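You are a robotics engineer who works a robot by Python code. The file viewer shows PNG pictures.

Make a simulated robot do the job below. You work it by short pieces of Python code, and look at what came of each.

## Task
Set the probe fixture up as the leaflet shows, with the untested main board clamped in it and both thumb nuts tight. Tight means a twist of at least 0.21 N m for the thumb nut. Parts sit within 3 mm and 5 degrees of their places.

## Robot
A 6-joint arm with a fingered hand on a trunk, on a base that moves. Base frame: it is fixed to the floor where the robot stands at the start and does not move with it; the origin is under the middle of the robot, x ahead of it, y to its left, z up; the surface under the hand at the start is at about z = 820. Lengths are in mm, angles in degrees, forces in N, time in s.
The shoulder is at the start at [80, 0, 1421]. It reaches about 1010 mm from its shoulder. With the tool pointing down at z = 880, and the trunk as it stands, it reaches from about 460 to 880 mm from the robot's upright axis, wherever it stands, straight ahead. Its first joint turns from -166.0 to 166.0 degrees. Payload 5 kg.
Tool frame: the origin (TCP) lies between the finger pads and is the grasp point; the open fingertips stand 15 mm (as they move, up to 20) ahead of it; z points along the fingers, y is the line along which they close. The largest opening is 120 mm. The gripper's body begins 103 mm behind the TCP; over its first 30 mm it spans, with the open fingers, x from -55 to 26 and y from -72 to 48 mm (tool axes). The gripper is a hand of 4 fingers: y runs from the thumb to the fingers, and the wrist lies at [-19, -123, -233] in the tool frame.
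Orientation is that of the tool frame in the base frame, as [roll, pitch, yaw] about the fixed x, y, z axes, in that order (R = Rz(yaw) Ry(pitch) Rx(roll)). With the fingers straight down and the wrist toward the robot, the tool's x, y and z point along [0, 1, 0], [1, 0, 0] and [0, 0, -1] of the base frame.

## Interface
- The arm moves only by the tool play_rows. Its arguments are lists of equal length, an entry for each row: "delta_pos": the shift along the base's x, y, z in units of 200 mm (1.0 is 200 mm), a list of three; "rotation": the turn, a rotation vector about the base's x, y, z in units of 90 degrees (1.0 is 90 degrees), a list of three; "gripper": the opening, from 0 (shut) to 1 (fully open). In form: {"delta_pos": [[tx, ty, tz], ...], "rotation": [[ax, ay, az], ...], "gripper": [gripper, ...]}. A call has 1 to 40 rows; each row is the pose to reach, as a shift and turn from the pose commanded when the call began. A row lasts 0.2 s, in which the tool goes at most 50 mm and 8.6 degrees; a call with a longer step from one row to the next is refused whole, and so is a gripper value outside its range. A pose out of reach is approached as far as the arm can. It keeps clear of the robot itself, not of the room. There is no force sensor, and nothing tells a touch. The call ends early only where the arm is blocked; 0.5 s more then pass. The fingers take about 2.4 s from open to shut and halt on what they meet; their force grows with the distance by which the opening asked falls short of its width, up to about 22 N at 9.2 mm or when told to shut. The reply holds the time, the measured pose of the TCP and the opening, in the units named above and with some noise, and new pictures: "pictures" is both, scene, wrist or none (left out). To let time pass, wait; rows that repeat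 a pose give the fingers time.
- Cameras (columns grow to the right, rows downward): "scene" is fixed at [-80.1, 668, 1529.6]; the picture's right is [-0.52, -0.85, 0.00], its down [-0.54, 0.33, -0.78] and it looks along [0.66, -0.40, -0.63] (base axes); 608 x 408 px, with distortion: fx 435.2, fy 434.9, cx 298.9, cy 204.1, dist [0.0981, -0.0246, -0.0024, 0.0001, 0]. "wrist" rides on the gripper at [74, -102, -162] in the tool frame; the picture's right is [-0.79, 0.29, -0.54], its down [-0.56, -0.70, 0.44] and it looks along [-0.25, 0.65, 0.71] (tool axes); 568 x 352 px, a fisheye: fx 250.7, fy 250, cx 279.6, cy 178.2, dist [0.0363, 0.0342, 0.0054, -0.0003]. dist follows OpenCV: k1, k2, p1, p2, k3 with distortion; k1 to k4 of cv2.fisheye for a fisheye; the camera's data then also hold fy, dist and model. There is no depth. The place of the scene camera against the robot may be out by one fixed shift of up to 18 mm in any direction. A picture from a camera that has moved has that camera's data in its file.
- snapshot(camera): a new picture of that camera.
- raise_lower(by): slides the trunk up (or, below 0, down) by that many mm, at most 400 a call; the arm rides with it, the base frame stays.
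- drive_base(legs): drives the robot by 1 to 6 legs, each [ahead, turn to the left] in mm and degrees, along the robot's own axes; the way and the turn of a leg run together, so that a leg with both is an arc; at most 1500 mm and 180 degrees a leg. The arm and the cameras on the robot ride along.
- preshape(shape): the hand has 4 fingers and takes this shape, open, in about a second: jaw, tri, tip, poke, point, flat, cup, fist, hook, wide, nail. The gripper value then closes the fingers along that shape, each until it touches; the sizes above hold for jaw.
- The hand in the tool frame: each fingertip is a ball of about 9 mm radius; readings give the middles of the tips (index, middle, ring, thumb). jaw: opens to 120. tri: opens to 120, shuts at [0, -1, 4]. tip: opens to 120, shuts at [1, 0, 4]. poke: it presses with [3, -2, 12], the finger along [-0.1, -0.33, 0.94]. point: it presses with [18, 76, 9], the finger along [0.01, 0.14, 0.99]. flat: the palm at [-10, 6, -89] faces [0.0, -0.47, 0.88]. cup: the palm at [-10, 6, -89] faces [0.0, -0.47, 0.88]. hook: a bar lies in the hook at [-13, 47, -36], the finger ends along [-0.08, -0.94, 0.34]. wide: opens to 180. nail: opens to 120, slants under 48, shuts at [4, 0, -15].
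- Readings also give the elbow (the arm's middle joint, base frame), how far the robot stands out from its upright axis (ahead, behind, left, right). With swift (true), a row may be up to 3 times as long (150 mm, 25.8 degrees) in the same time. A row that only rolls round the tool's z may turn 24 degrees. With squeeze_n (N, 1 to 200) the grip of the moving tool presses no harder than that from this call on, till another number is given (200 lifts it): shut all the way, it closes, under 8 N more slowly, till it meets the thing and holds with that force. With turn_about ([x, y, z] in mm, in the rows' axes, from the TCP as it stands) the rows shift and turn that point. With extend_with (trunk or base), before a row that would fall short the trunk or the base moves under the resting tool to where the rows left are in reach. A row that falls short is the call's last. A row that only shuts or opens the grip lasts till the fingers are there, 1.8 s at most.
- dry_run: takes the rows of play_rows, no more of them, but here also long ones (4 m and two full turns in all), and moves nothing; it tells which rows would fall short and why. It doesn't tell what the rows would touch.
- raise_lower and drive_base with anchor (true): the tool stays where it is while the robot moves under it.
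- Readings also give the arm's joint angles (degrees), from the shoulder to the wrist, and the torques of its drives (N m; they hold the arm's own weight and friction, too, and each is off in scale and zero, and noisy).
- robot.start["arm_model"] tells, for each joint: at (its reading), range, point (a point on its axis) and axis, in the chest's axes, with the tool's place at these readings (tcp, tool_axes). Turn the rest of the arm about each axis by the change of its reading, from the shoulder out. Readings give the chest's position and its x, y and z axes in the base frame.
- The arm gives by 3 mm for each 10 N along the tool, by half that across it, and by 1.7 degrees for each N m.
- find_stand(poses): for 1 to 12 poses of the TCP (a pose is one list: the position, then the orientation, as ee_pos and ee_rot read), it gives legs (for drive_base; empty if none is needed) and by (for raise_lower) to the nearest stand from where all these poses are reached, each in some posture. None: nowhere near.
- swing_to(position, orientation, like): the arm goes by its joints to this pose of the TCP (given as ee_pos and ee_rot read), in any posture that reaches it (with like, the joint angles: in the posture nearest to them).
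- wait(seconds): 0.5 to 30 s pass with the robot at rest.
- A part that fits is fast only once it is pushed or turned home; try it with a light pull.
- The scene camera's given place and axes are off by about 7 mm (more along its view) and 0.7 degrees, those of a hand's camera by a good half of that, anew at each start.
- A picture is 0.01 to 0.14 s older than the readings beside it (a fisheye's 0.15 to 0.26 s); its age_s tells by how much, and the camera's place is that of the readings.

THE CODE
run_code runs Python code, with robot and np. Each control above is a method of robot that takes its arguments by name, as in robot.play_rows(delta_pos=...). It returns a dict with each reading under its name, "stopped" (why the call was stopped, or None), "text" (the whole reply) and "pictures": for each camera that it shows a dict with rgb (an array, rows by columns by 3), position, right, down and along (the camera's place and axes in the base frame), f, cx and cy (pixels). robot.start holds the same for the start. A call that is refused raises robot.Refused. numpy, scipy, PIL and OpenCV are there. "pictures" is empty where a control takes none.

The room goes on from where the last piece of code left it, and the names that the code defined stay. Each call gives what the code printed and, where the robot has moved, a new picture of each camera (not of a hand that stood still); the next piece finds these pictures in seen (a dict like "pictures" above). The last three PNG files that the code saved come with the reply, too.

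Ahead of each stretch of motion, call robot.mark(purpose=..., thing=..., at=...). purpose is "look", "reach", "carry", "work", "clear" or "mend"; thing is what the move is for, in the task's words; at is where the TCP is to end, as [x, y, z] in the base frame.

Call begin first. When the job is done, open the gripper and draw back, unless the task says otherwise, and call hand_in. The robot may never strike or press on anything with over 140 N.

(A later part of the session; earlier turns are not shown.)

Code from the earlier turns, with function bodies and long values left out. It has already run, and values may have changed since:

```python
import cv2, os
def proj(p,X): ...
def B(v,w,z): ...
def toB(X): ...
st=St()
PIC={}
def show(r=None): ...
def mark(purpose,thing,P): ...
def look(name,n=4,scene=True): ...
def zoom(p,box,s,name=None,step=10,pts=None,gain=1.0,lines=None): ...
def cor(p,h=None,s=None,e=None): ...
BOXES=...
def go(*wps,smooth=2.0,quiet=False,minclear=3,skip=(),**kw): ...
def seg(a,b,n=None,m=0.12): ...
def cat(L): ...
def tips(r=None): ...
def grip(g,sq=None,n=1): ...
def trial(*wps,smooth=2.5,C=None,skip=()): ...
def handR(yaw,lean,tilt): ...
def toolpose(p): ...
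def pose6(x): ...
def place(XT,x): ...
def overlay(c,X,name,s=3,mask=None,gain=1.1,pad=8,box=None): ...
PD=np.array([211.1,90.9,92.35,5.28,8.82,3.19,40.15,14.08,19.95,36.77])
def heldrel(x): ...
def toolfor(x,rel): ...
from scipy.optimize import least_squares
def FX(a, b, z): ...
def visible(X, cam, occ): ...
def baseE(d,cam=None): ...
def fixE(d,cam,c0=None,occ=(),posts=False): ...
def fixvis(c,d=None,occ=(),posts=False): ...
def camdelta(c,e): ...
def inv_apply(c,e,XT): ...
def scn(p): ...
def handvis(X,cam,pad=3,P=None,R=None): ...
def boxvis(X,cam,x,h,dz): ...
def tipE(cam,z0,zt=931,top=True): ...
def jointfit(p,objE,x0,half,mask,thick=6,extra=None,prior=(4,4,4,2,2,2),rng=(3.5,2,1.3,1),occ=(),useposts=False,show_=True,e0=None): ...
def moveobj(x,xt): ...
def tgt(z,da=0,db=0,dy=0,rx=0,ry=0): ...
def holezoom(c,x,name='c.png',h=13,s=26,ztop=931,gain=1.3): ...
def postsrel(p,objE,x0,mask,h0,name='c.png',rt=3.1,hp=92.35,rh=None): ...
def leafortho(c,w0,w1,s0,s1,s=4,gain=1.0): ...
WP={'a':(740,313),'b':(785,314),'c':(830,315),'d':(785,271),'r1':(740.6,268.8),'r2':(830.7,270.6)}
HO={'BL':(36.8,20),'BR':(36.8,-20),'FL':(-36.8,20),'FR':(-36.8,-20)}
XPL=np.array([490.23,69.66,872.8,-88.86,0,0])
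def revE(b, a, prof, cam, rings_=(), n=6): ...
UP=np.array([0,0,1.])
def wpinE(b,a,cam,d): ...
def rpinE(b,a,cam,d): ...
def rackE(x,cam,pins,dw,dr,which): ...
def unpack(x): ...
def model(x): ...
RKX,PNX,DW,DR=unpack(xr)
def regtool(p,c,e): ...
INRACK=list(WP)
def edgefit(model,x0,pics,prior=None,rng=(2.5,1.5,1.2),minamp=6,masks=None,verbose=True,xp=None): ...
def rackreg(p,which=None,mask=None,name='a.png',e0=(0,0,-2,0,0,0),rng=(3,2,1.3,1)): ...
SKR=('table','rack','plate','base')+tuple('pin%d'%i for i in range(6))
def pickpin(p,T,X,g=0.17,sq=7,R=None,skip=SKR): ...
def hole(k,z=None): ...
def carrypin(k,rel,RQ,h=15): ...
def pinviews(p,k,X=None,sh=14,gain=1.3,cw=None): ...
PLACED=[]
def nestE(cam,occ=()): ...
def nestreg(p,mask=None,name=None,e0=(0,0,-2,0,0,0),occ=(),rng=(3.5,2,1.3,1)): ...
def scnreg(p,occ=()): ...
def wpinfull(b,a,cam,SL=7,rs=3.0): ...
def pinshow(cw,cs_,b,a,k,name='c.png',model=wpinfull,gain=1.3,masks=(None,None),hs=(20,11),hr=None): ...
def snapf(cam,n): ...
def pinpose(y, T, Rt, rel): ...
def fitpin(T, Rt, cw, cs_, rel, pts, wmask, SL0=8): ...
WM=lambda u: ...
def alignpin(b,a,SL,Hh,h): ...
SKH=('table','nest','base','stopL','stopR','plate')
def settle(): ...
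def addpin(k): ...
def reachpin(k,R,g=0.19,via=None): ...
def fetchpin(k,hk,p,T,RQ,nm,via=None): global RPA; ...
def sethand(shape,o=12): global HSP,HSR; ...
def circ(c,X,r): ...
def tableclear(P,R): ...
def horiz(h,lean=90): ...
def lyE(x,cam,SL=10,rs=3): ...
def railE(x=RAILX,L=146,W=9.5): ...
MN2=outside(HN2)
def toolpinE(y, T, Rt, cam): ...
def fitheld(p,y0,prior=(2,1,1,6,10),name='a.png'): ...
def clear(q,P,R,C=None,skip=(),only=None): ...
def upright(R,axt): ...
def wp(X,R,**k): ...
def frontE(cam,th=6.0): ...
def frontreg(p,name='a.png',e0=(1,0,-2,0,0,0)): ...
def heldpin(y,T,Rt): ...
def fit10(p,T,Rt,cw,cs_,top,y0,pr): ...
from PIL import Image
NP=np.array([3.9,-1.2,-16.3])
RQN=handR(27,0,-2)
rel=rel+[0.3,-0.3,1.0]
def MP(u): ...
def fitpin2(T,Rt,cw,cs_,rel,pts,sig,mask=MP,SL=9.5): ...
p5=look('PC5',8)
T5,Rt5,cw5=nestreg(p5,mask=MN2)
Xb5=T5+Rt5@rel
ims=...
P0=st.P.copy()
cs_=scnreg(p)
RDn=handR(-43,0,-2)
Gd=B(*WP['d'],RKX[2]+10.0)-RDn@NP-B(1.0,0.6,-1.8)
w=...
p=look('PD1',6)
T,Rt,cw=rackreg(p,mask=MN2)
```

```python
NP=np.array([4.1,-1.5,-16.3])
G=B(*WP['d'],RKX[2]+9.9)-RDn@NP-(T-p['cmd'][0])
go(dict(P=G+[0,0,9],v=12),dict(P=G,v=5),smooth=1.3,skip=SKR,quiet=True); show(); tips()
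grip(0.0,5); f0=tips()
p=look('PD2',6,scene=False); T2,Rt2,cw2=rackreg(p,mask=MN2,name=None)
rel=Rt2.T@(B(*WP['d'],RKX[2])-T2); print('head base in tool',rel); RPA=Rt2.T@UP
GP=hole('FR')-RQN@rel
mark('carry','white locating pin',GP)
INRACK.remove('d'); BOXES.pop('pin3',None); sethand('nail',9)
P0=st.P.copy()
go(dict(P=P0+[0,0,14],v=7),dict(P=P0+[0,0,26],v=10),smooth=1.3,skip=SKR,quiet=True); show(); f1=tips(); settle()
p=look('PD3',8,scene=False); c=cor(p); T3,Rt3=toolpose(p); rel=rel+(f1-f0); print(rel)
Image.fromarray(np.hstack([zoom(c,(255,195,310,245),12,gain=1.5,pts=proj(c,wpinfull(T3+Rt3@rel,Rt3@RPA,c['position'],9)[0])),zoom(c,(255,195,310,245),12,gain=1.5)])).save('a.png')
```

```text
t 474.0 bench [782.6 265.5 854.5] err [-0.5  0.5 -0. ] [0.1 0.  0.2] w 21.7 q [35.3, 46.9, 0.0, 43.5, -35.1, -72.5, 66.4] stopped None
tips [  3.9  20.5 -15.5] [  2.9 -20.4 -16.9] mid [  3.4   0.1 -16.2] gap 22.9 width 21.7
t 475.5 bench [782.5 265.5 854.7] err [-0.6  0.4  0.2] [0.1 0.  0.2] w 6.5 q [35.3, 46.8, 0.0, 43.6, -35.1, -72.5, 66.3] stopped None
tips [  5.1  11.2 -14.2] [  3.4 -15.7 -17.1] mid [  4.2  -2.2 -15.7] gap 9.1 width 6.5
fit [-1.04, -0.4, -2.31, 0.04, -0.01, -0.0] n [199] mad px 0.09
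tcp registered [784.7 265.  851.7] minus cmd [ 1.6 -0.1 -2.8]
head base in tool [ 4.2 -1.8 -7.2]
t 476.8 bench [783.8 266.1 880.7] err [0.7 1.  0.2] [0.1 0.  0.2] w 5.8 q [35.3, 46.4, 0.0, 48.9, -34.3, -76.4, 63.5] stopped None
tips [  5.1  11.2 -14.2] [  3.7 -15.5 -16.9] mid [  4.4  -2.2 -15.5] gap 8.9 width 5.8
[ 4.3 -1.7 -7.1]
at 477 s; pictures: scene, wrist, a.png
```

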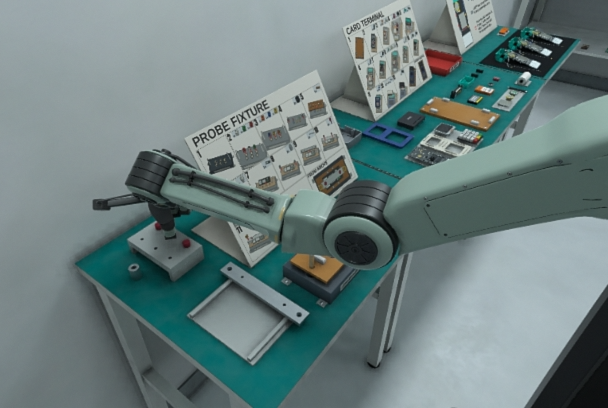

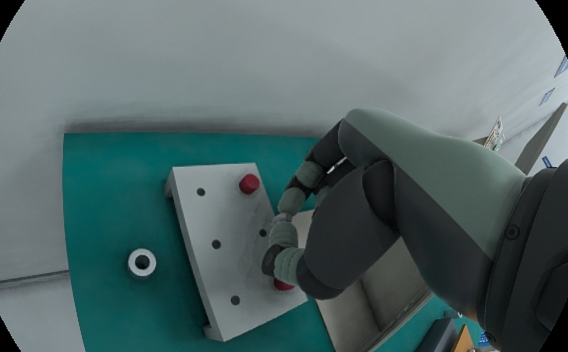

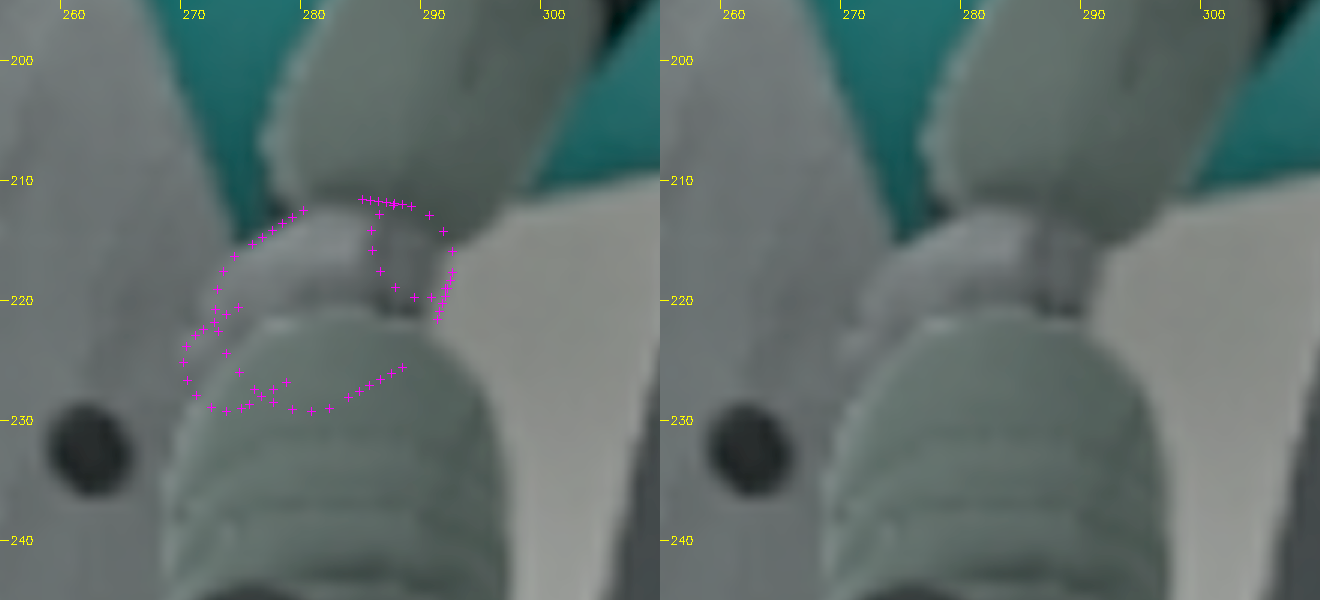

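```python
rel=np.array([4.3,-2.3,-6.0])
RQN=handR(22,0,-2)
GP=hole('FR')+[0,0,16.5]-RQN@rel-B(1.3,0.0,-1.9)
P0=st.P.copy()
w=[dict(P=P0+B(-8,8,26),v=16),dict(P=B(665,305,938),R=handR(-18,0,-2),v=34),dict(P=B(560,210,957),R=handR(8,0,-2),v=34),dict(P=GP+B(14,22,56),R=RQN,v=32),dict(P=GP+[0,0,14],v=22),dict(P=GP,v=10)]
go(*w,smooth=2.2,skip=('table','rack')); settle(); tips()
p=look('PD4',8); T,Rt,cw=nestreg(p,mask=MN2,name='a.png'); cs_=scnreg(p); Xb=T+Rt@rel; print('head base minus hole',toB(Xb-hole('FR')))
pinshow(cw,cs_,Xb,Rt@RPA,hole('FR'),model=lambda b,a,c:wpinfull(b,a,c,9))
a=snapf('scene',16)['f32']; u=proj(cs_,[Xb+13.9*(Rt@RPA),Xb,Xb-9.5*(Rt@RPA),hole('FR')]); print(u.round(2).tolist())
x0,y0=u[1].round().astype(int); print('   ',np.arange(x0-6,x0+7))
for y in range(y0-8,y0+9): print(y,(a[y,x0-6:x0+7].mean(-1)).round().astype(int),(a[y,x0-6:x0+7,0]-a[y,x0-6:x0+7,2]).round().astype(int))
```

```text
rows 21 ik err 0 joint margin 14.4 max dq 11.0 q end [ 81.   -1.3   0.  124.2  28.7 -94.6 -39.9] 
  near: {'leaf': (13.2, 34, 2), 'postL': (27.5, 19, 12), 'postR': (26.8, 30, 20), 'pin4': (27.5, 19, 0), 'pin5': (30.6, 20, 0), 'nest': (16.4, 19, 20), 'wpBR': (34.6, 22, 20), 'wpFL': (23.1, 20, 20)}
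t 482.0 bench [457.8  46.4 886.4] err [1.3 0.5 1.1] [-0.2 -0.1  0. ] w 5.7 q [80.6, -1.2, 0.0, 124.1, 28.5, -94.3, -39.7] stopped None
tips [  5.1  11.2 -14.2] [  2.6 -14.7 -15.6] mid [  3.8  -1.8 -14.9] gap 8.1 width 5.7
fit [-0.68, 1.13, -2.36, -0.01, -0.02, 0.06] n [194] mad px 0.12
tcp registered [458.3  45.2 882.6] minus cmd [ 1.8 -0.8 -2.6]
fit [0.07, 0.15, -0.12, 0.0, -0.0, 0.0] n [221] mad px 0.12
head base minus hole [ 0.5 -0.7 15.7]
[[358.15, 232.59], [357.54, 237.43], [357.12, 240.68], [356.88, 243.12]]
    [352 353 354 355 356 357 358 359 360 361 362 363 364]
229 [65 61 60 58 63 65 68 72 72 75 78 79 82] [ 7 14 21 30 38 43 45 46 47 47 44 39 35]
230 [71 67 64 64 66 67 69 73 72 74 76 77 82] [-4  1  8 20 32 40 44 45 44 39 31 22 16]
231 [75 72 69 67 68 72 72 73 74 75 75 75 80] [-8 -6 -1  9 22 30 34 36 34 26 15  5 -1]
232 [78 76 73 66 61 75 75 77 77 71 72 76 83] [-10  -9  -6   0   9  15  17  19  18  11   2  -5  -8]
233 [76 75 72 64 60 79 87 84 80 68 74 80 86] [-10  -9  -8  -5  -1   1   2   3   4   0  -5  -9 -10]
234 [73 72 68 60 65 85 95 84 69 68 74 81 85] [ -9  -9  -8  -7  -5  -5  -5  -5  -4  -6  -8 -10 -11]
235 [70 68 63 57 70 85 90 77 57 65 72 78 80] [ -7  -7  -7  -6  -6  -6  -7  -7  -7  -7  -9 -10 -11]
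236 [66 63 60 65 77 86 88 74 56 61 69 75 76] [ -3  -3  -3  -3  -5  -6  -7  -7  -6  -6  -8  -9 -10]
237 [59 53 53 65 77 87 85 73 60 61 65 70 70] [  6   6   5   2  -2  -5  -6  -5  -2  -3  -5  -8 -10]
238 [48 45 46 61 77 86 81 71 61 53 55 65 67] [17 17 15  9  2 -3 -3  0  5  5  1 -4 -7]
239 [46 45 45 48 65 77 76 67 63 50 33 49 64] [27 26 23 16  7  1  2  9 16 17 12  6  1]
240 [48 46 45 46 56 66 76 71 63 62 58 53 53] [32 31 28 21 13  7 10 19 27 28 25 19 14]
241 [49 47 45 47 54 61 70 68 64 65 65 63 56] [35 34 31 26 18 15 19 28 34 35 33 29 21]
242 [50 50 47 45 35 34 49 65 67 67 63 58 51] [38 36 34 30 23 20 25 33 37 37 34 27 17]
243 [51 51 49 42 20 11 27 59 65 67 56 46 39] [41 40 38 34 29 22 29 35 38 36 29 19  7]
244 [57 56 56 59 45 35 41 65 66 59 46 39 39] [45 44 43 41 36 33 35 37 36 31 21  8 -2]
245 [60 61 62 64 64 65 68 69 60 46 41 40 43] [48 48 48 47 45 42 41 39 33 23 10 -1 -7]
at 482 s; pictures: scene, wrist, a.png, c.png
```

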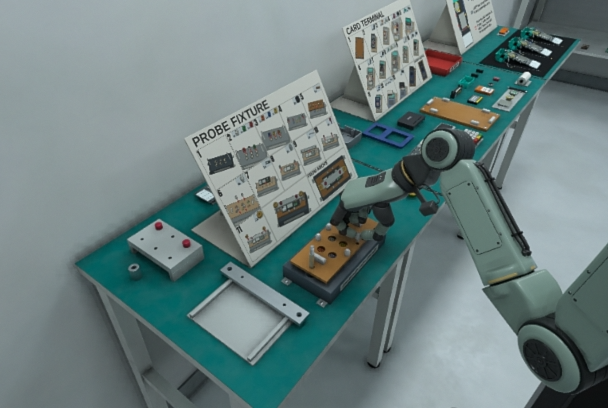

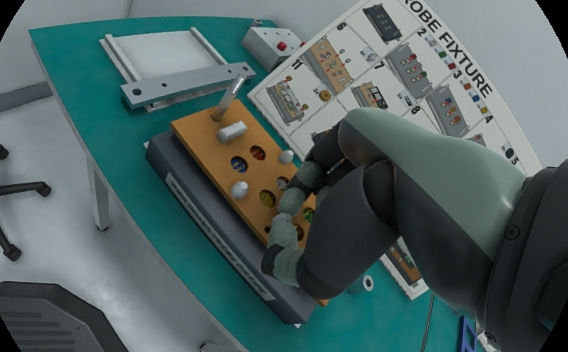

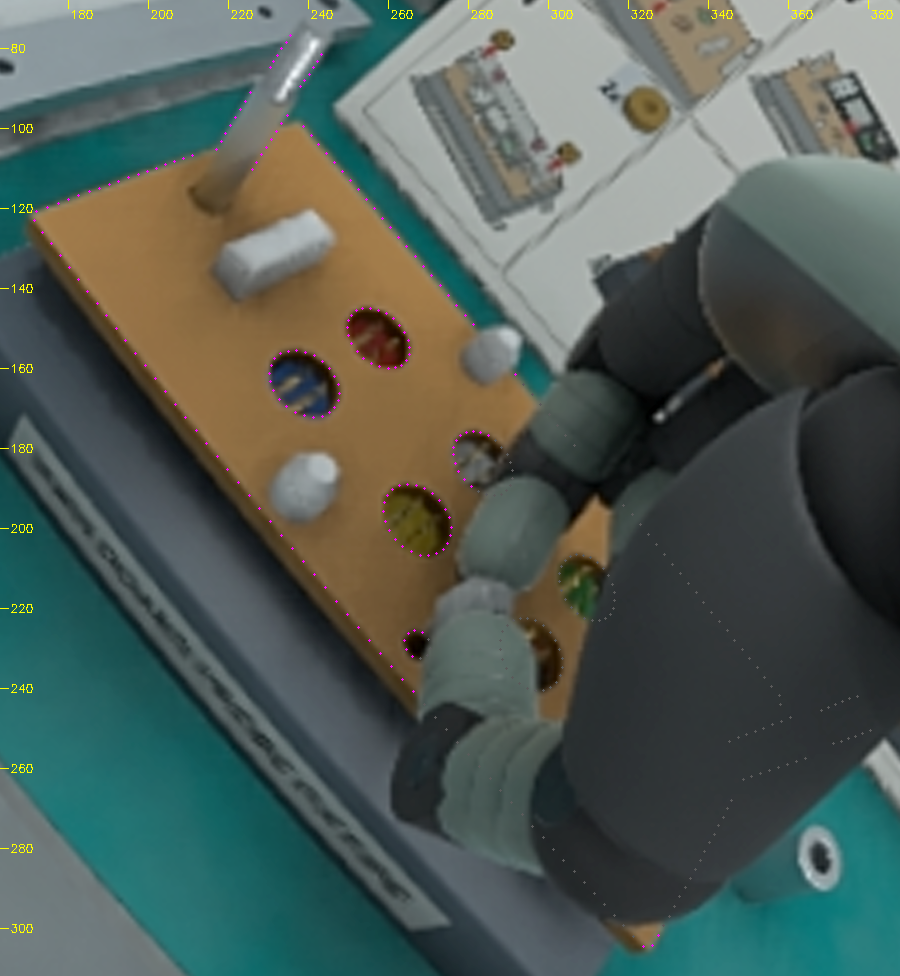

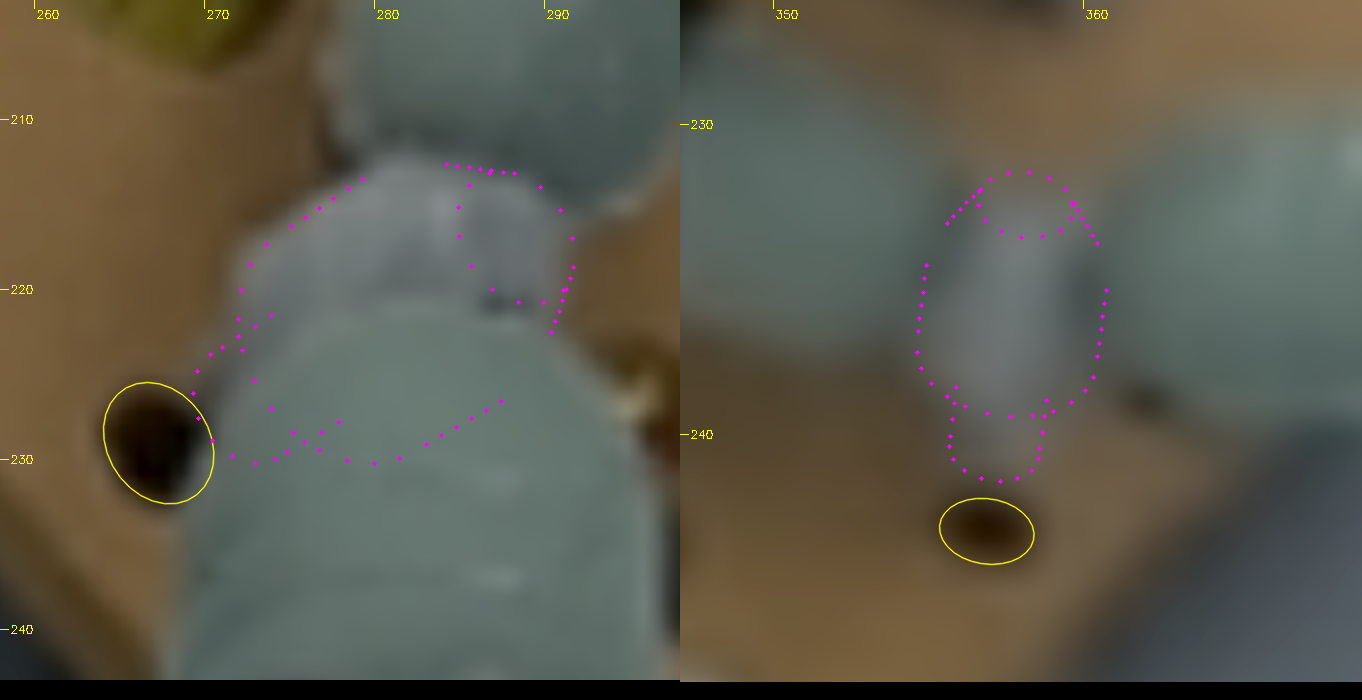

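```python
b,a=fitpin2(T,Rt,cw,cs_,rel,np.array([[358.3,233.0],[357.3,237.9],[357.05,241.0]]),np.array([[.25,.3],[.15,.4],[.15,.6]]))
print('tip minus hole',toB(b-9.3*a-hole('FR')),'base',toB(b-hole('FR')))
pinshow(cw,cs_,b,a,hole('FR'),model=lambda b,a,c:wpinfull(b,a,c,9))
```

```text
y [0.2, -0.12, 0.47, -0.88, 2.1] n 27 axis [-0.3 -2.1 57.3] res [-0.4 -0.7  0.9 -0.3 -0.8  0.2]
tip minus hole [0.4 0.1 6. ] base [ 0.3 -0.2 15.3]
at 482 s; pictures: c.png
```

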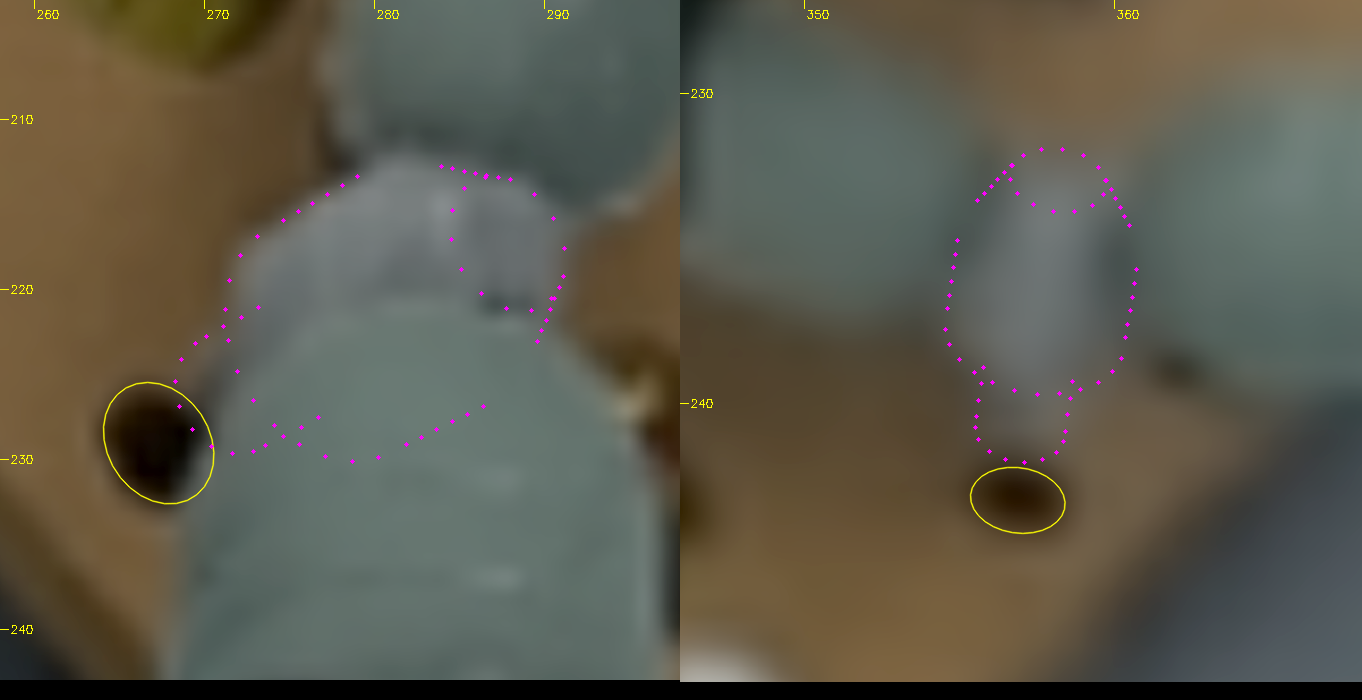

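```python
P0=st.P.copy(); relf=Rt.T@(b-T)
go(dict(P=P0+B(-0.35,0.25,-3.5),v=4),dict(P=P0+B(-0.35,0.25,-9.0),v=2.5),smooth=1.0,skip=SKH,quiet=True); settle(); show(); tips()
p5=look('PD5',8); T5,Rt5,cw5=nestreg(p5,mask=MN2); Xb5=T5+Rt5@relf; print('head base minus hole',toB(Xb5-hole('FR')))
ims=[zoom(PIC['PD4'],(260,205,300,240),12,gain=1.5,step=5),zoom(p5,(260,205,300,240),12,gain=1.5,step=5),zoom(p5['scene'],(347,228,367,249),20,gain=1.4,step=5)]
Image.fromarray(np.hstack(ims)).save('b.png')
```

```text
t 484.1 bench [456.8  46.5 875.8] err [ 0.7  0.3 -0.5] [-0.2 -0.1  0. ] w 5.7 q [80.6, -1.8, 0.0, 123.2, 28.5, -93.0, -40.5] stopped None
tips [  5.1  11.2 -14.2] [  2.6 -14.7 -15.6] mid [  3.8  -1.8 -14.9] gap 8.1 width 5.7
fit [0.3, 1.32, -1.68, -0.12, -0.01, 0.07] n [179] mad px 0.12
tcp registered [457.9  45.2 874.2] minus cmd [ 1.8 -1.  -2.1]
head base minus hole [-0.1 -0.2  6.8]
at 484 s; pictures: scene, wrist, b.png
```

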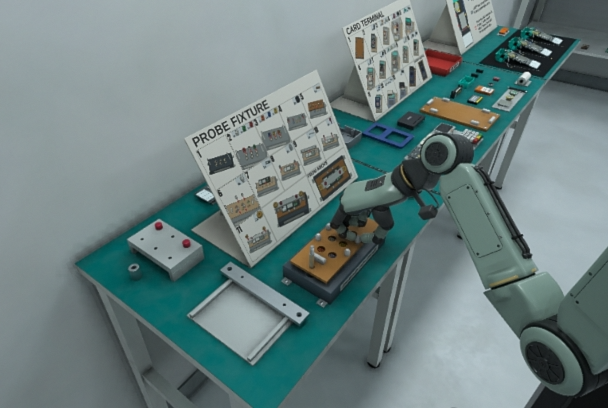

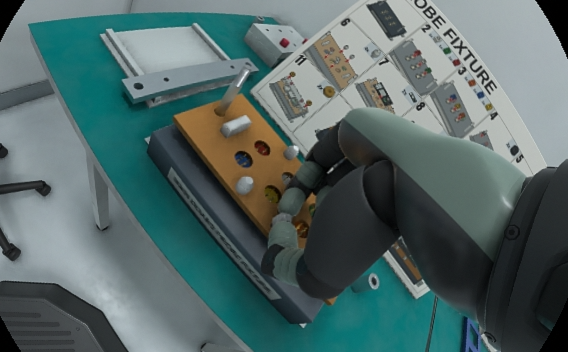

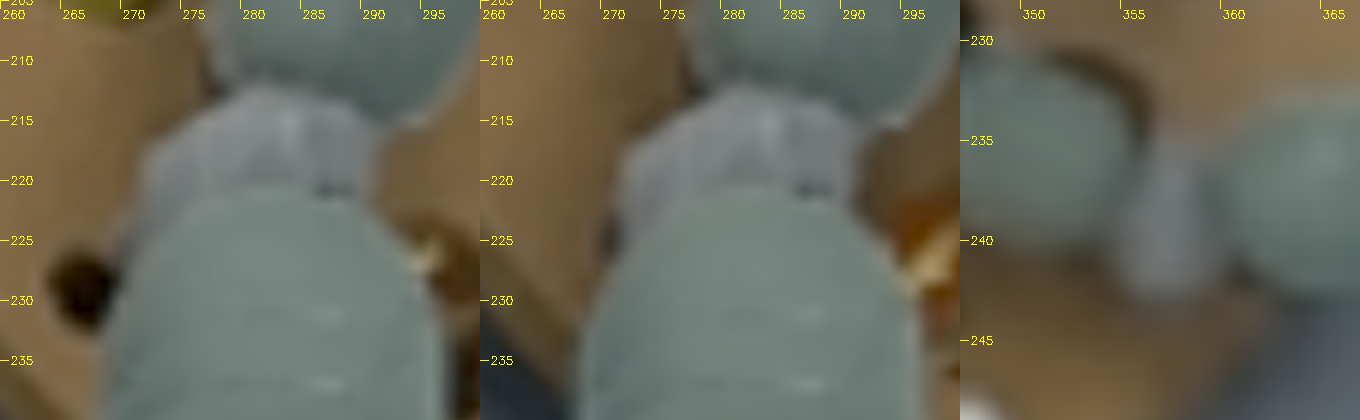

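```python
P0=st.P.copy()
go(dict(P=P0+B(0.05,0.15,-5.2),v=3),smooth=1.0,skip=SKH,quiet=True); show(); tips()
mark('clear','white locating pin',st.P+[0,0,40])
grip(0.17); sethand('nail',21)
go(dict(P=st.P+[0,0,16],v=10),dict(P=st.P+[0,0,44],v=18),smooth=1.3,skip=SKH,quiet=True); settle(); show()
p=look('PD6',8); T,Rt,cw=nestreg(p,mask=MN2); cs_=scnreg(p)
pinshow(cw,cs_,hole('FR'),UP,hole('FR'),model=lambda b,a,c:wpinE(b,a,c,DW))
```

```text
t 485.0 bench [457.1  46.6 872.1] err [0.9 0.2 1. ] [-0.2 -0.1  0. ] w 5.7 q [80.6, -2.1, 0.0, 122.5, 28.5, -92.2, -40.9] stopped None
tips [  5.1  11.2 -14.2] [  2.6 -14.7 -15.6] mid [  3.8  -1.8 -14.9] gap 8.1 width 5.7
t 486.5 bench [457.2  46.5 872.2] err [1.  0.2 1.1] [-0.2 -0.1  0. ] w 20.5 q [80.6, -2.1, 0.0, 122.5, 28.5, -92.2, -40.9] stopped None
t 488.5 bench [456.3  46.4 915.6] err [0.1 0.1 0.5] [-0.2 -0.1  0. ] w 20.1 q [80.6, 0.9, 0.0, 127.4, 28.8, -99.1, -37.1] stopped None
fit [-1.16, 1.05, -2.62, -0.0, -0.02, 0.06] n [213] mad px 0.12
tcp registered [457.5  45.7 912.7] minus cmd [ 1.3 -0.7 -2.4]
fit [0.06, 0.15, -0.11, 0.01, -0.0, 0.0] n [297] mad px 0.13
at 489 s; pictures: scene, wrist, c.png
```

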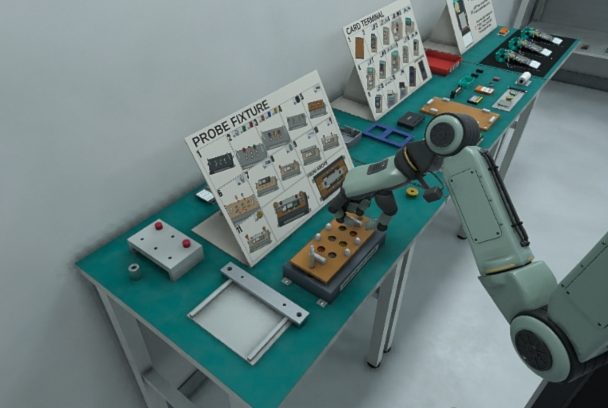

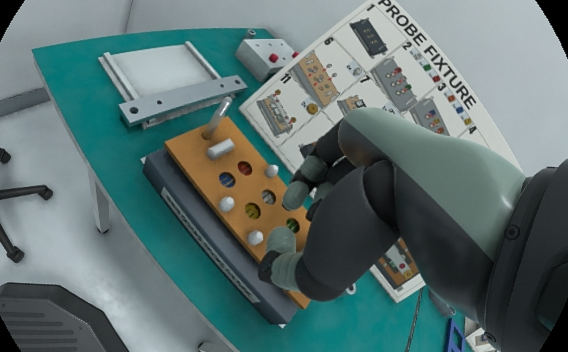

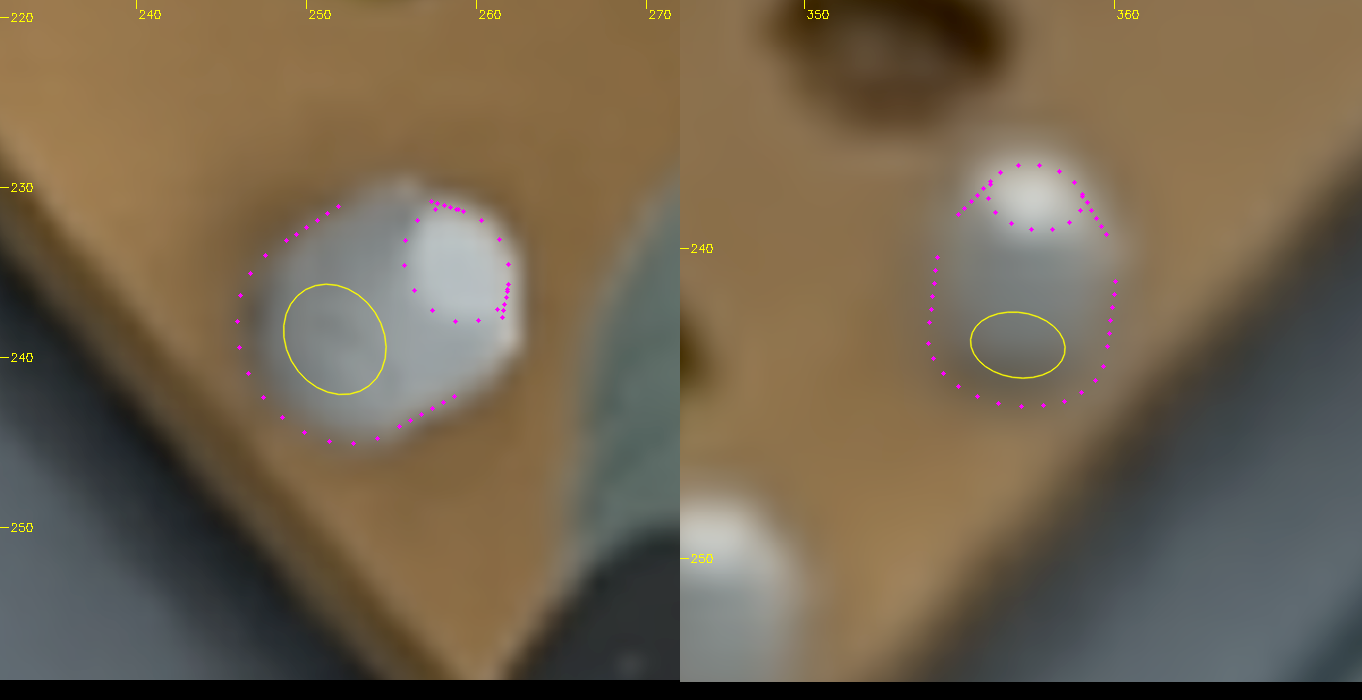

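```python
PLACED.append('FR'); addpin('FR')
for k in ('FR','FL','BL','BR'):
    Hk=hole(k)
    ms=[MN2,None]
    x=edgefit(lambda x:[wpinE(Hk+B(x[0],x[1],x[2]),UP,c_['position'],DW) for c_ in (cw,cs_)],[0,0,0.],[cw,cs_],[.3,.3,2],rng=(1.2,1,.8),masks=ms,minamp=3)
print([k for k in PIC])
```

```text
fit [0.26, -0.16, 0.3] n [41, 42] mad px 0.15
fit [-0.1, 0.46, 0.21] n [39, 32] mad px 0.09
fit [-0.45, -0.09, 0.29] n [48, 35] mad px 0.16
fit [0.23, 0.14, 0.46] n [0, 35] mad px 0.18
['L1', 'W0', 'S', 'L1t', 'V1', 'V2', 'R1', 'R2', 'R3', 'R4', 'R5', 'R6', 'R7', 'R8', 'R9', 'R10', 'G1', 'G2', 'G3', 'G4', 'G5', 'G6', 'G7', 'G8', 'G9', 'Wh0', 'Wh1', 'Wh2', 'Wh3', 'Wh4', 'Wh5', 'Wh6', 'Wh7', 'Wh8', 'Wh9', 'Wh10', 'Wh11', 'Rd1', 'Rd2', 'Rd3', 'Rd4', 'Rd5', 'Rd6', 'F0', 'O1', 'O2', 'O3', 'O3b', 'O4', 'S2', 'O5', 'O6', 'O7', 'O8', 'Y1', 'Y2', 'Y3', 'Y4', 'Y5', 'Y6', 'Y7', 'Y8', 'Y9', 'B1', 'B2', 'B3', 'B4', 'B5', 'B6', 'B7', 'K1', 'K2', 'K3', 'K4', 'K5', 'K6', 'K7', 'K8', 'K9', 'K10', 'K11', 'K12', 'K13', 'K14', 'K15', 'K16', 'R0', 'K17', 'K18', 'K19', 'P0', 'P1', 'P2', 'P3', 'P4', 'P5', 'P6', 'P6b', 'P7', 'P8', 'P9', 'P10', 'P11', 'N1', 'N2', 'N3', 'N4', 'N5', 'N6', 'N7', 'N7b', 'N7c', 'N8', 'N9g', 'N9', 'M1', 'M2', 'M3', 'M4', 'M5', 'M6', 'M7', 'M8', 'M9', 'M10', 'M11', 'M12', 'M13', 'Z0', 'PC1', 'PC2', 'PC3', 'PC4', 'PC5', 'PC6', 'PD1', 'PD2', 'PD3', 'PD4', 'PD5', 'PD6']
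at 489 s; pictures: none, as the robot has not moved
```

```python
Xc=B(868,57,834)
names=['K10','K11','K12','K13','Wh1','Wh2','Wh3','Wh4','N1','N2','N8','M1','PC1','PC2','PC3']
ims=[]
for k in names:
    c=cor(PIC[k]); u=proj(c,Xc)[0]; d=toB(c['position']-Xc); print(k,u.round(),d.round(),np.linalg.norm(d).round())
    if 0<u[0]<568 and 0<u[1]<352:
        im=zoom(c,(u[0]-48,u[1]-48,u[0]+48,u[1]+48),3.5,gain=1.5,step=0); cv2.putText(im,k,(5,20),0,0.6,(255,255,0),2); ims.append(cv2.resize(im,(336,336)))
while len(ims)%4: ims.append(np.zeros_like(ims[0]))
Image.fromarray(np.vstack([np.hstack(ims[i:i+4]) for i in range(0,len(ims),4)])).save('a.png')
s=PIC['PD6']['scene']; Image.fromarray(zoom(s,(180,170,240,220),14,gain=1.2)).save('b.png')
```

```text
K10 [199. 198.] [ -61. -298.  415.] 515.0
K11 [312. 168.] [ -61. -298.  155.] 341.0
K12 [329. 163.] [ -60. -292.  128.] 324.0
K13 [200. 198.] [ -61. -291.  403.] 500.0
Wh1 [209.  38.] [-114.  340.  202.] 411.0
Wh2 [214.  19.] [-111.  332.  166.] 387.0
Wh3 [203.  39.] [-113.  332.  205.] 406.0
Wh4 [-25.  44.] [-283.  115.  209.] 370.0
N1 [401. 277.] [-251.  308.  226.] 457.0
N2 [413. 274.] [-251.  308.  202.] 445.0
N8 [399. 302.] [-203.  307.  222.] 430.0
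M1 [321.  85.] [-242.  355.  192.] 471.0
PC1 [405. 306.] [-152.  320.  203.] 408.0
PC2 [418. 303.] [-152.  320.  182.] 398.0
PC3 [403. 306.] [-152.  319.  206.] 409.0
at 489 s; pictures: a.png, b.png
```

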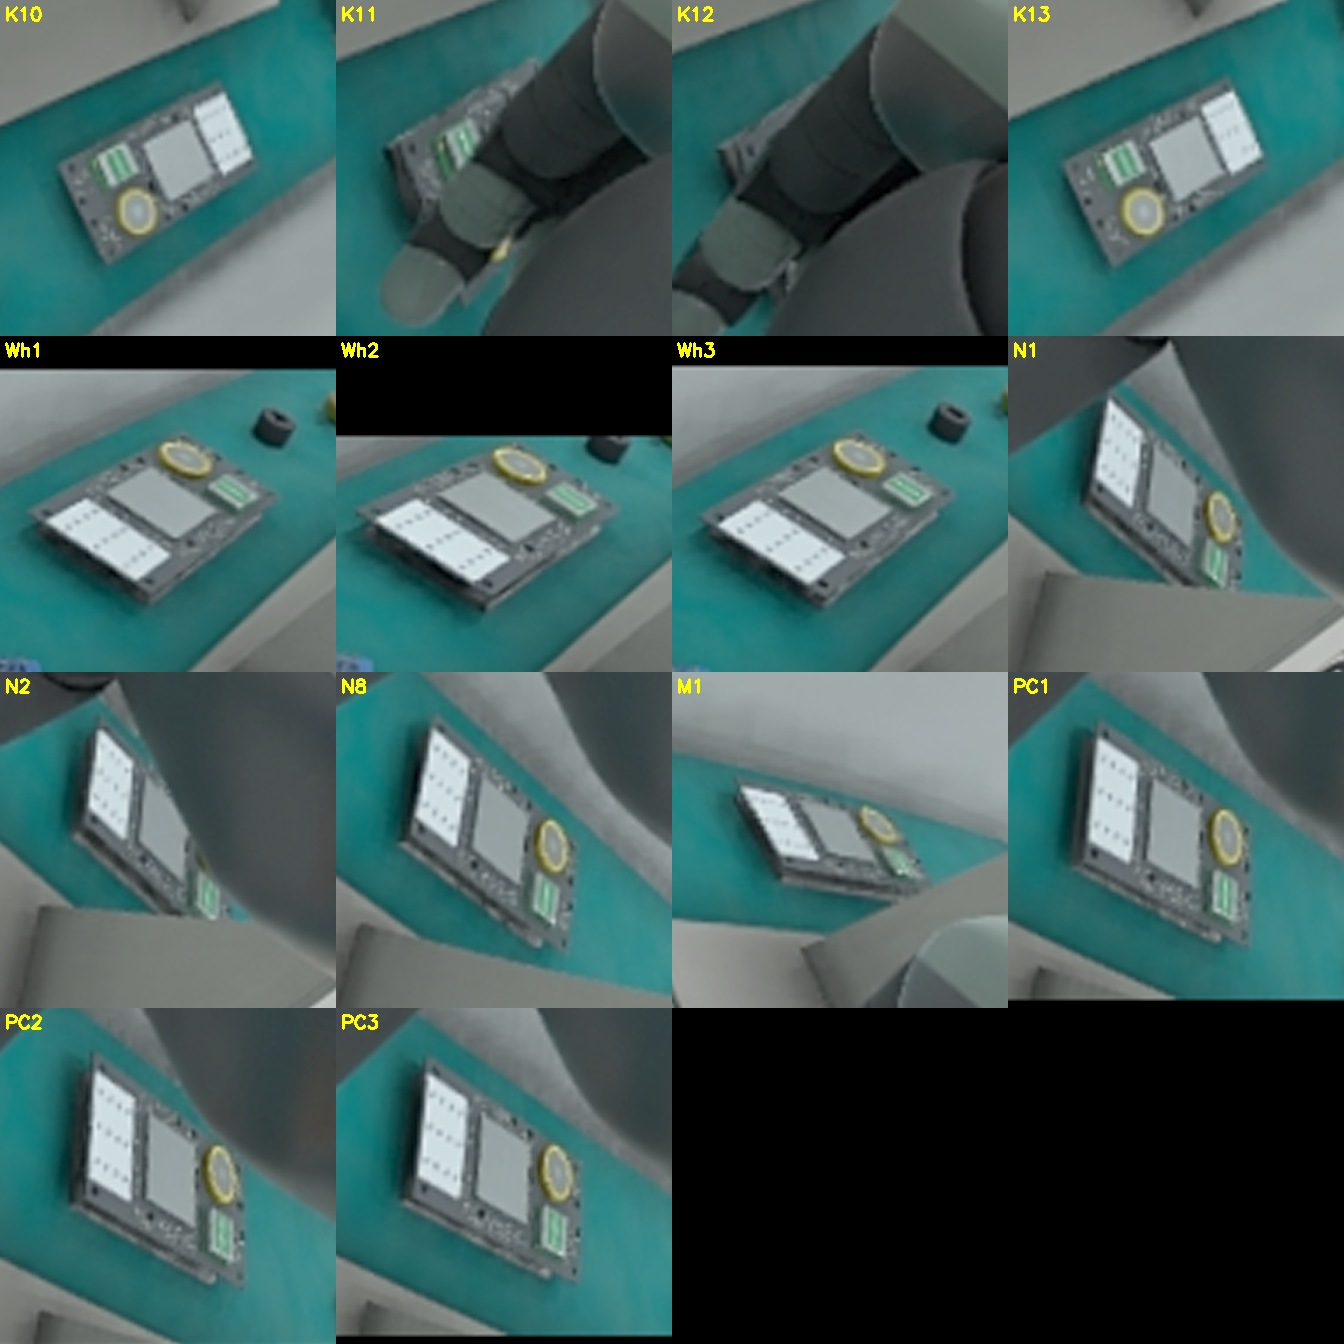

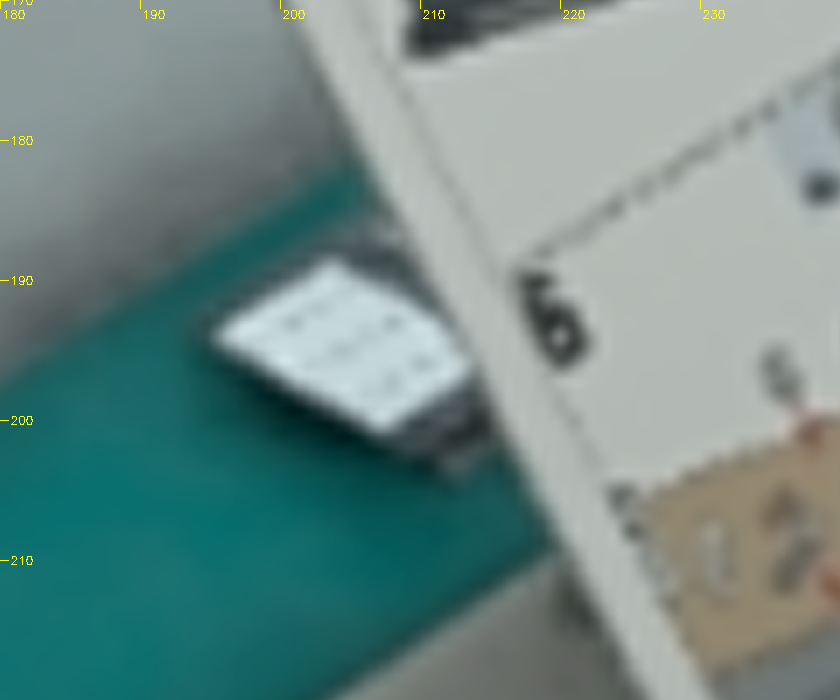

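```python
ims=[]
for k in ['PC1','PC2','Wh2','M1']:
    c=cor(PIC[k]); u=proj(c,Xc)[0]
    im=zoom(c,(u[0]-42,u[1]-42,u[0]+42,u[1]+42),8,gain=1.8,step=10); cv2.putText(im,k,(25,40),0,0.8,(255,255,0),2); ims.append(cv2.resize(im,(672,672)))
Image.fromarray(np.vstack([np.hstack(ims[i:i+2]) for i in range(0,4,2)])).save('a.png')
```

```text
at 489 s; pictures: a.png
```

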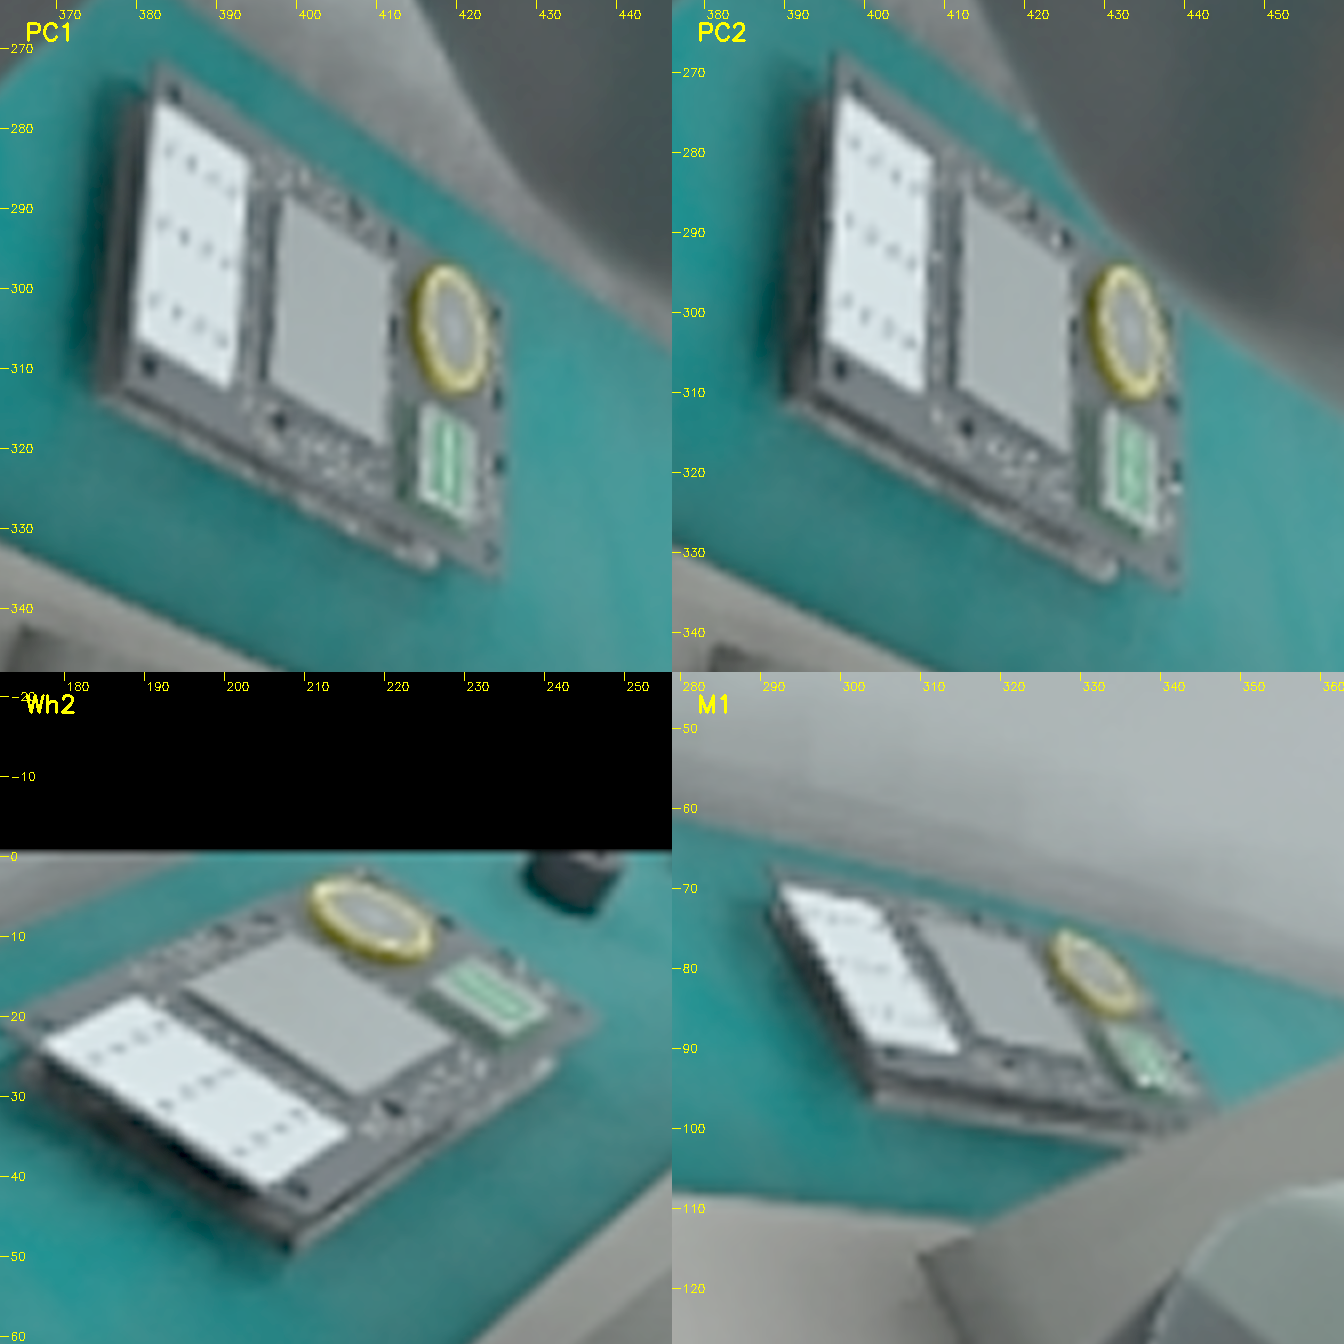

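```python
def rectE(x,L,W,dz=0,n=14,which='FBLR'):
    P,R=pose6(x); E=[]
    c=lambda a,b:P+R@np.array([a*L/2,b*W/2,dz])
    # x axis of the object points to the right (yaw about -90)
    if 'F' in which: E.append(seg(c(-1,-1),c(1,-1),2*n))
    if 'B' in which: E.append(seg(c(-1,1),c(1,1),2*n))
    if 'L' in which: E.append(seg(c(-1,-1),c(-1,1),n))
    if 'R' in which: E.append(seg(c(1,-1),c(1,1),n))
    return cat(E)
print(XPL,PD,HO)
use=['K10','K13','Wh1','PC1','PC2','N8']; cs=[cor(PIC[k]) for k in use]; wh=['FBL','FBL','BR','BR','BR','BR']
x0=np.array([868.5,57,834,-90,131,60.])
def mdl(x): return [rectE([*x[:4],0,0],x[4],x[5],which=w_) for w_ in wh]
xb=edgefit(mdl,x0,cs,[5,5,5,3,3,3],rng=(2,1.5,1.2,1),minamp=3)
ims=[]
for c,k in zip(cs,use):
    u=proj(c,Xc)[0]; im=zoom(c,(u[0]-40,u[1]-40,u[0]+40,u[1]+40),6,gain=1.6,step=0); 
    for q_ in proj(c,rectE([*xb[:4],0,0],xb[4],xb[5])[0]): cv2.circle(im,(int((q_[0]-round(u[0]-40))*6),int((q_[1]-round(u[1]-40))*6)),1,(255,0,255),-1)
    ims.append(cv2.resize(im,(480,480)))
Image.fromarray(np.vstack([np.hstack(ims[i:i+3]) for i in (0,3)])).save('a.png')
```

```text
[490.2  69.7 872.8 -88.9   0.    0. ] [211.1  90.9  92.3   5.3   8.8   3.2  40.1  14.1  19.9  36.8] {'BL': (36.8, 20), 'BR': (36.8, -20), 'FL': (-36.8, 20), 'FR': (-36.8, -20)}
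fit [866.19, 58.27, 836.35, -89.46, 120.73, 60.07] n [66, 66, 23, 36, 33, 37] mad px 0.24
at 489 s; pictures: a.png
```

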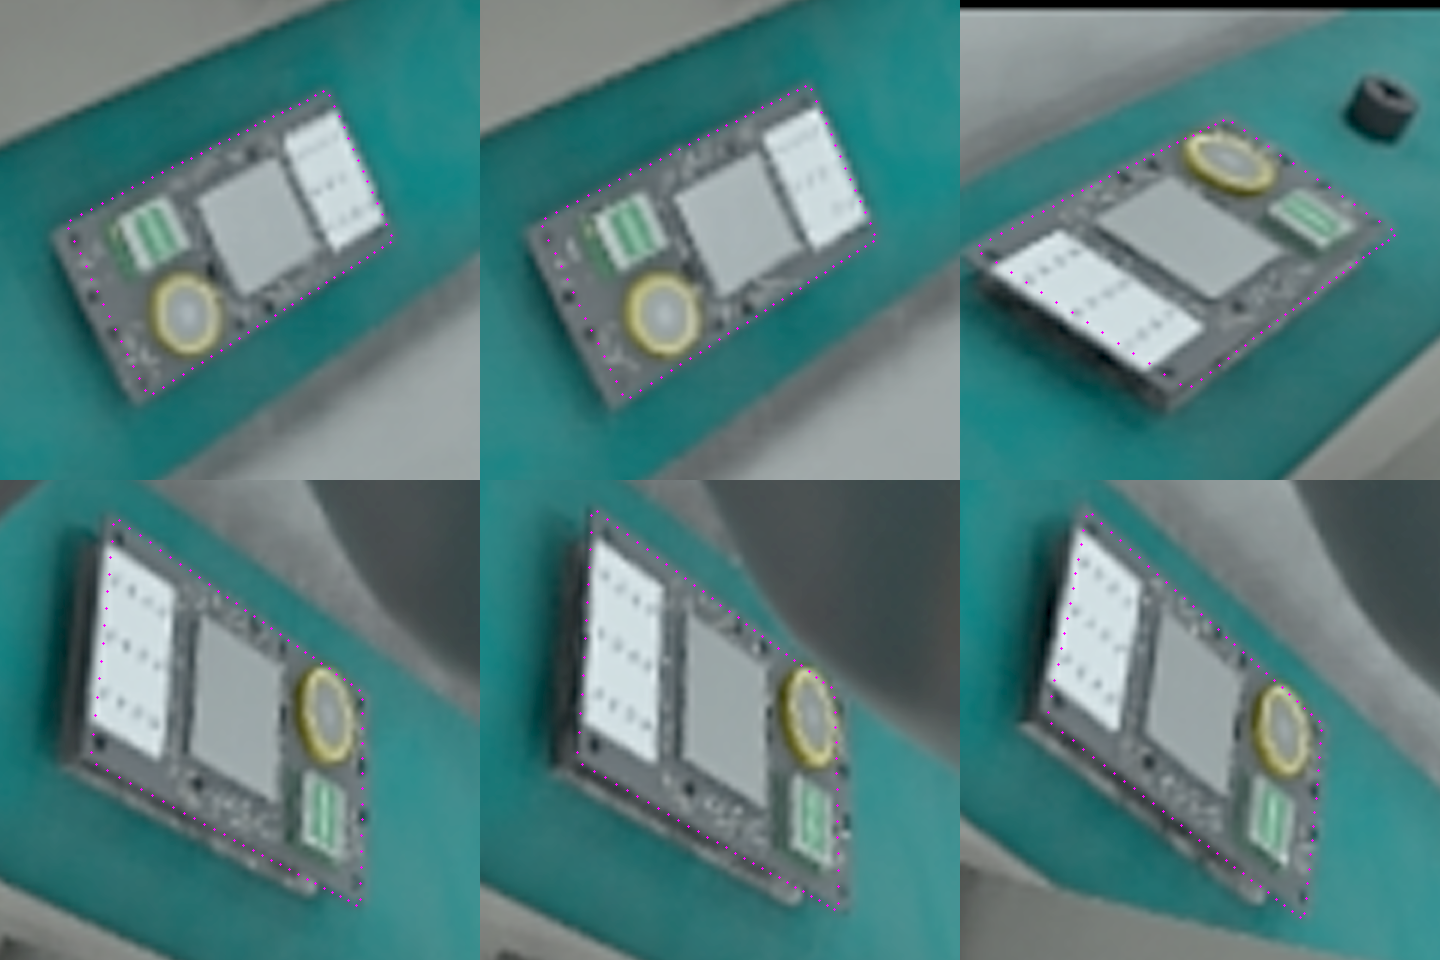

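```python
def bview(cs,X,s=6,h=40,name='a.png',gain=1.6,Xc=Xc,cols=3):
    ims=[]
    for c in cs:
        u=proj(c,Xc)[0].round(); im=zoom(c,(u[0]-h,u[1]-h,u[0]+h,u[1]+h),s,gain=gain,step=0)
        for q_ in proj(c,X): cv2.circle(im,(int((q_[0]-u[0]+h)*s),int((q_[1]-u[1]+h)*s)),1,(255,0,255),-1)
        ims.append(im)
    while len(ims)%cols: ims.append(np.zeros_like(ims[0]))
    Image.fromarray(np.vstack([np.hstack(ims[i:i+cols]) for i in range(0,len(ims),cols)])).save(name)
# hand-picked corners: BL, FL, FR, BR
def px(k,pts,h,s,off=(0,0)):
    u=proj(cor(PIC[k]),Xc)[0]; o=np.array([round(u[0]-h),round(u[1]-h)]); return (np.array(pts,float)-off)/s+o
obs={'K10':px('K10',[(393,238),(329,90),(51,236),(138,407)],40,6),'K13':px('K13',[(879,236),(812,82),(526,232),(617,411)],40,6,(480,0)),
     'PC1':px('PC1',[(160,61),(129,387),(501,579),(506,304)],42,8),'Wh1':px('Wh1',[(964,255),(1172,392),(1397,229),(1226,113)],40,6,(960,0))}
def corners(x):
    P,R=pose6([*x[:4],0,0]); return np.array([P+R@[a*x[4]/2,b*x[5]/2,0] for a,b in ((-1,1),(-1,-1),(1,-1),(1,1))])
f=lambda x:np.concatenate([(proj(cor(PIC[k]),corners(x))-o).ravel() for k,o in obs.items()])
s_=least_squares(f,[868,57,834,-90,130,60.]); print(s_.x.round(1),s_.fun.round(1)); print(toB(corners(s_.x)))
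wh=['FBLR','FBLR','BR','BR','BR','BR']
xb=edgefit(mdl,s_.x,cs,[5,5,5,3,3,3],rng=(1.2,1,.8),minamp=3)
bview(cs,rectE([*xb[:4],0,0],xb[4],xb[5])[0])
```

```text
[867.4  56.9 835.3 -89.  127.5  59.5] [ 0.5  0.2  0.2  0.2  0.5 -0.1  0.1  0.1  0.1  0.3 -0.   0.7  0.3  0.4 -0.3  0.1 -0.5 -0.1 -0.4 -0.4  0.3  0.4 -0.1 -0.3  0.4 -0.   1.2  0.3 -0.1 -0.1  0.5  0.5]
[[896.  121.1 835.3]
 [836.5 120.1 835.3]
 [838.7  -7.4 835.3]
 [898.2  -6.4 835.3]]
fit [866.55, 56.71, 833.96, -89.12, 127.98, 60.42] n [81, 79, 19, 24, 16, 28] mad px 0.13
at 489 s; pictures: a.png
```

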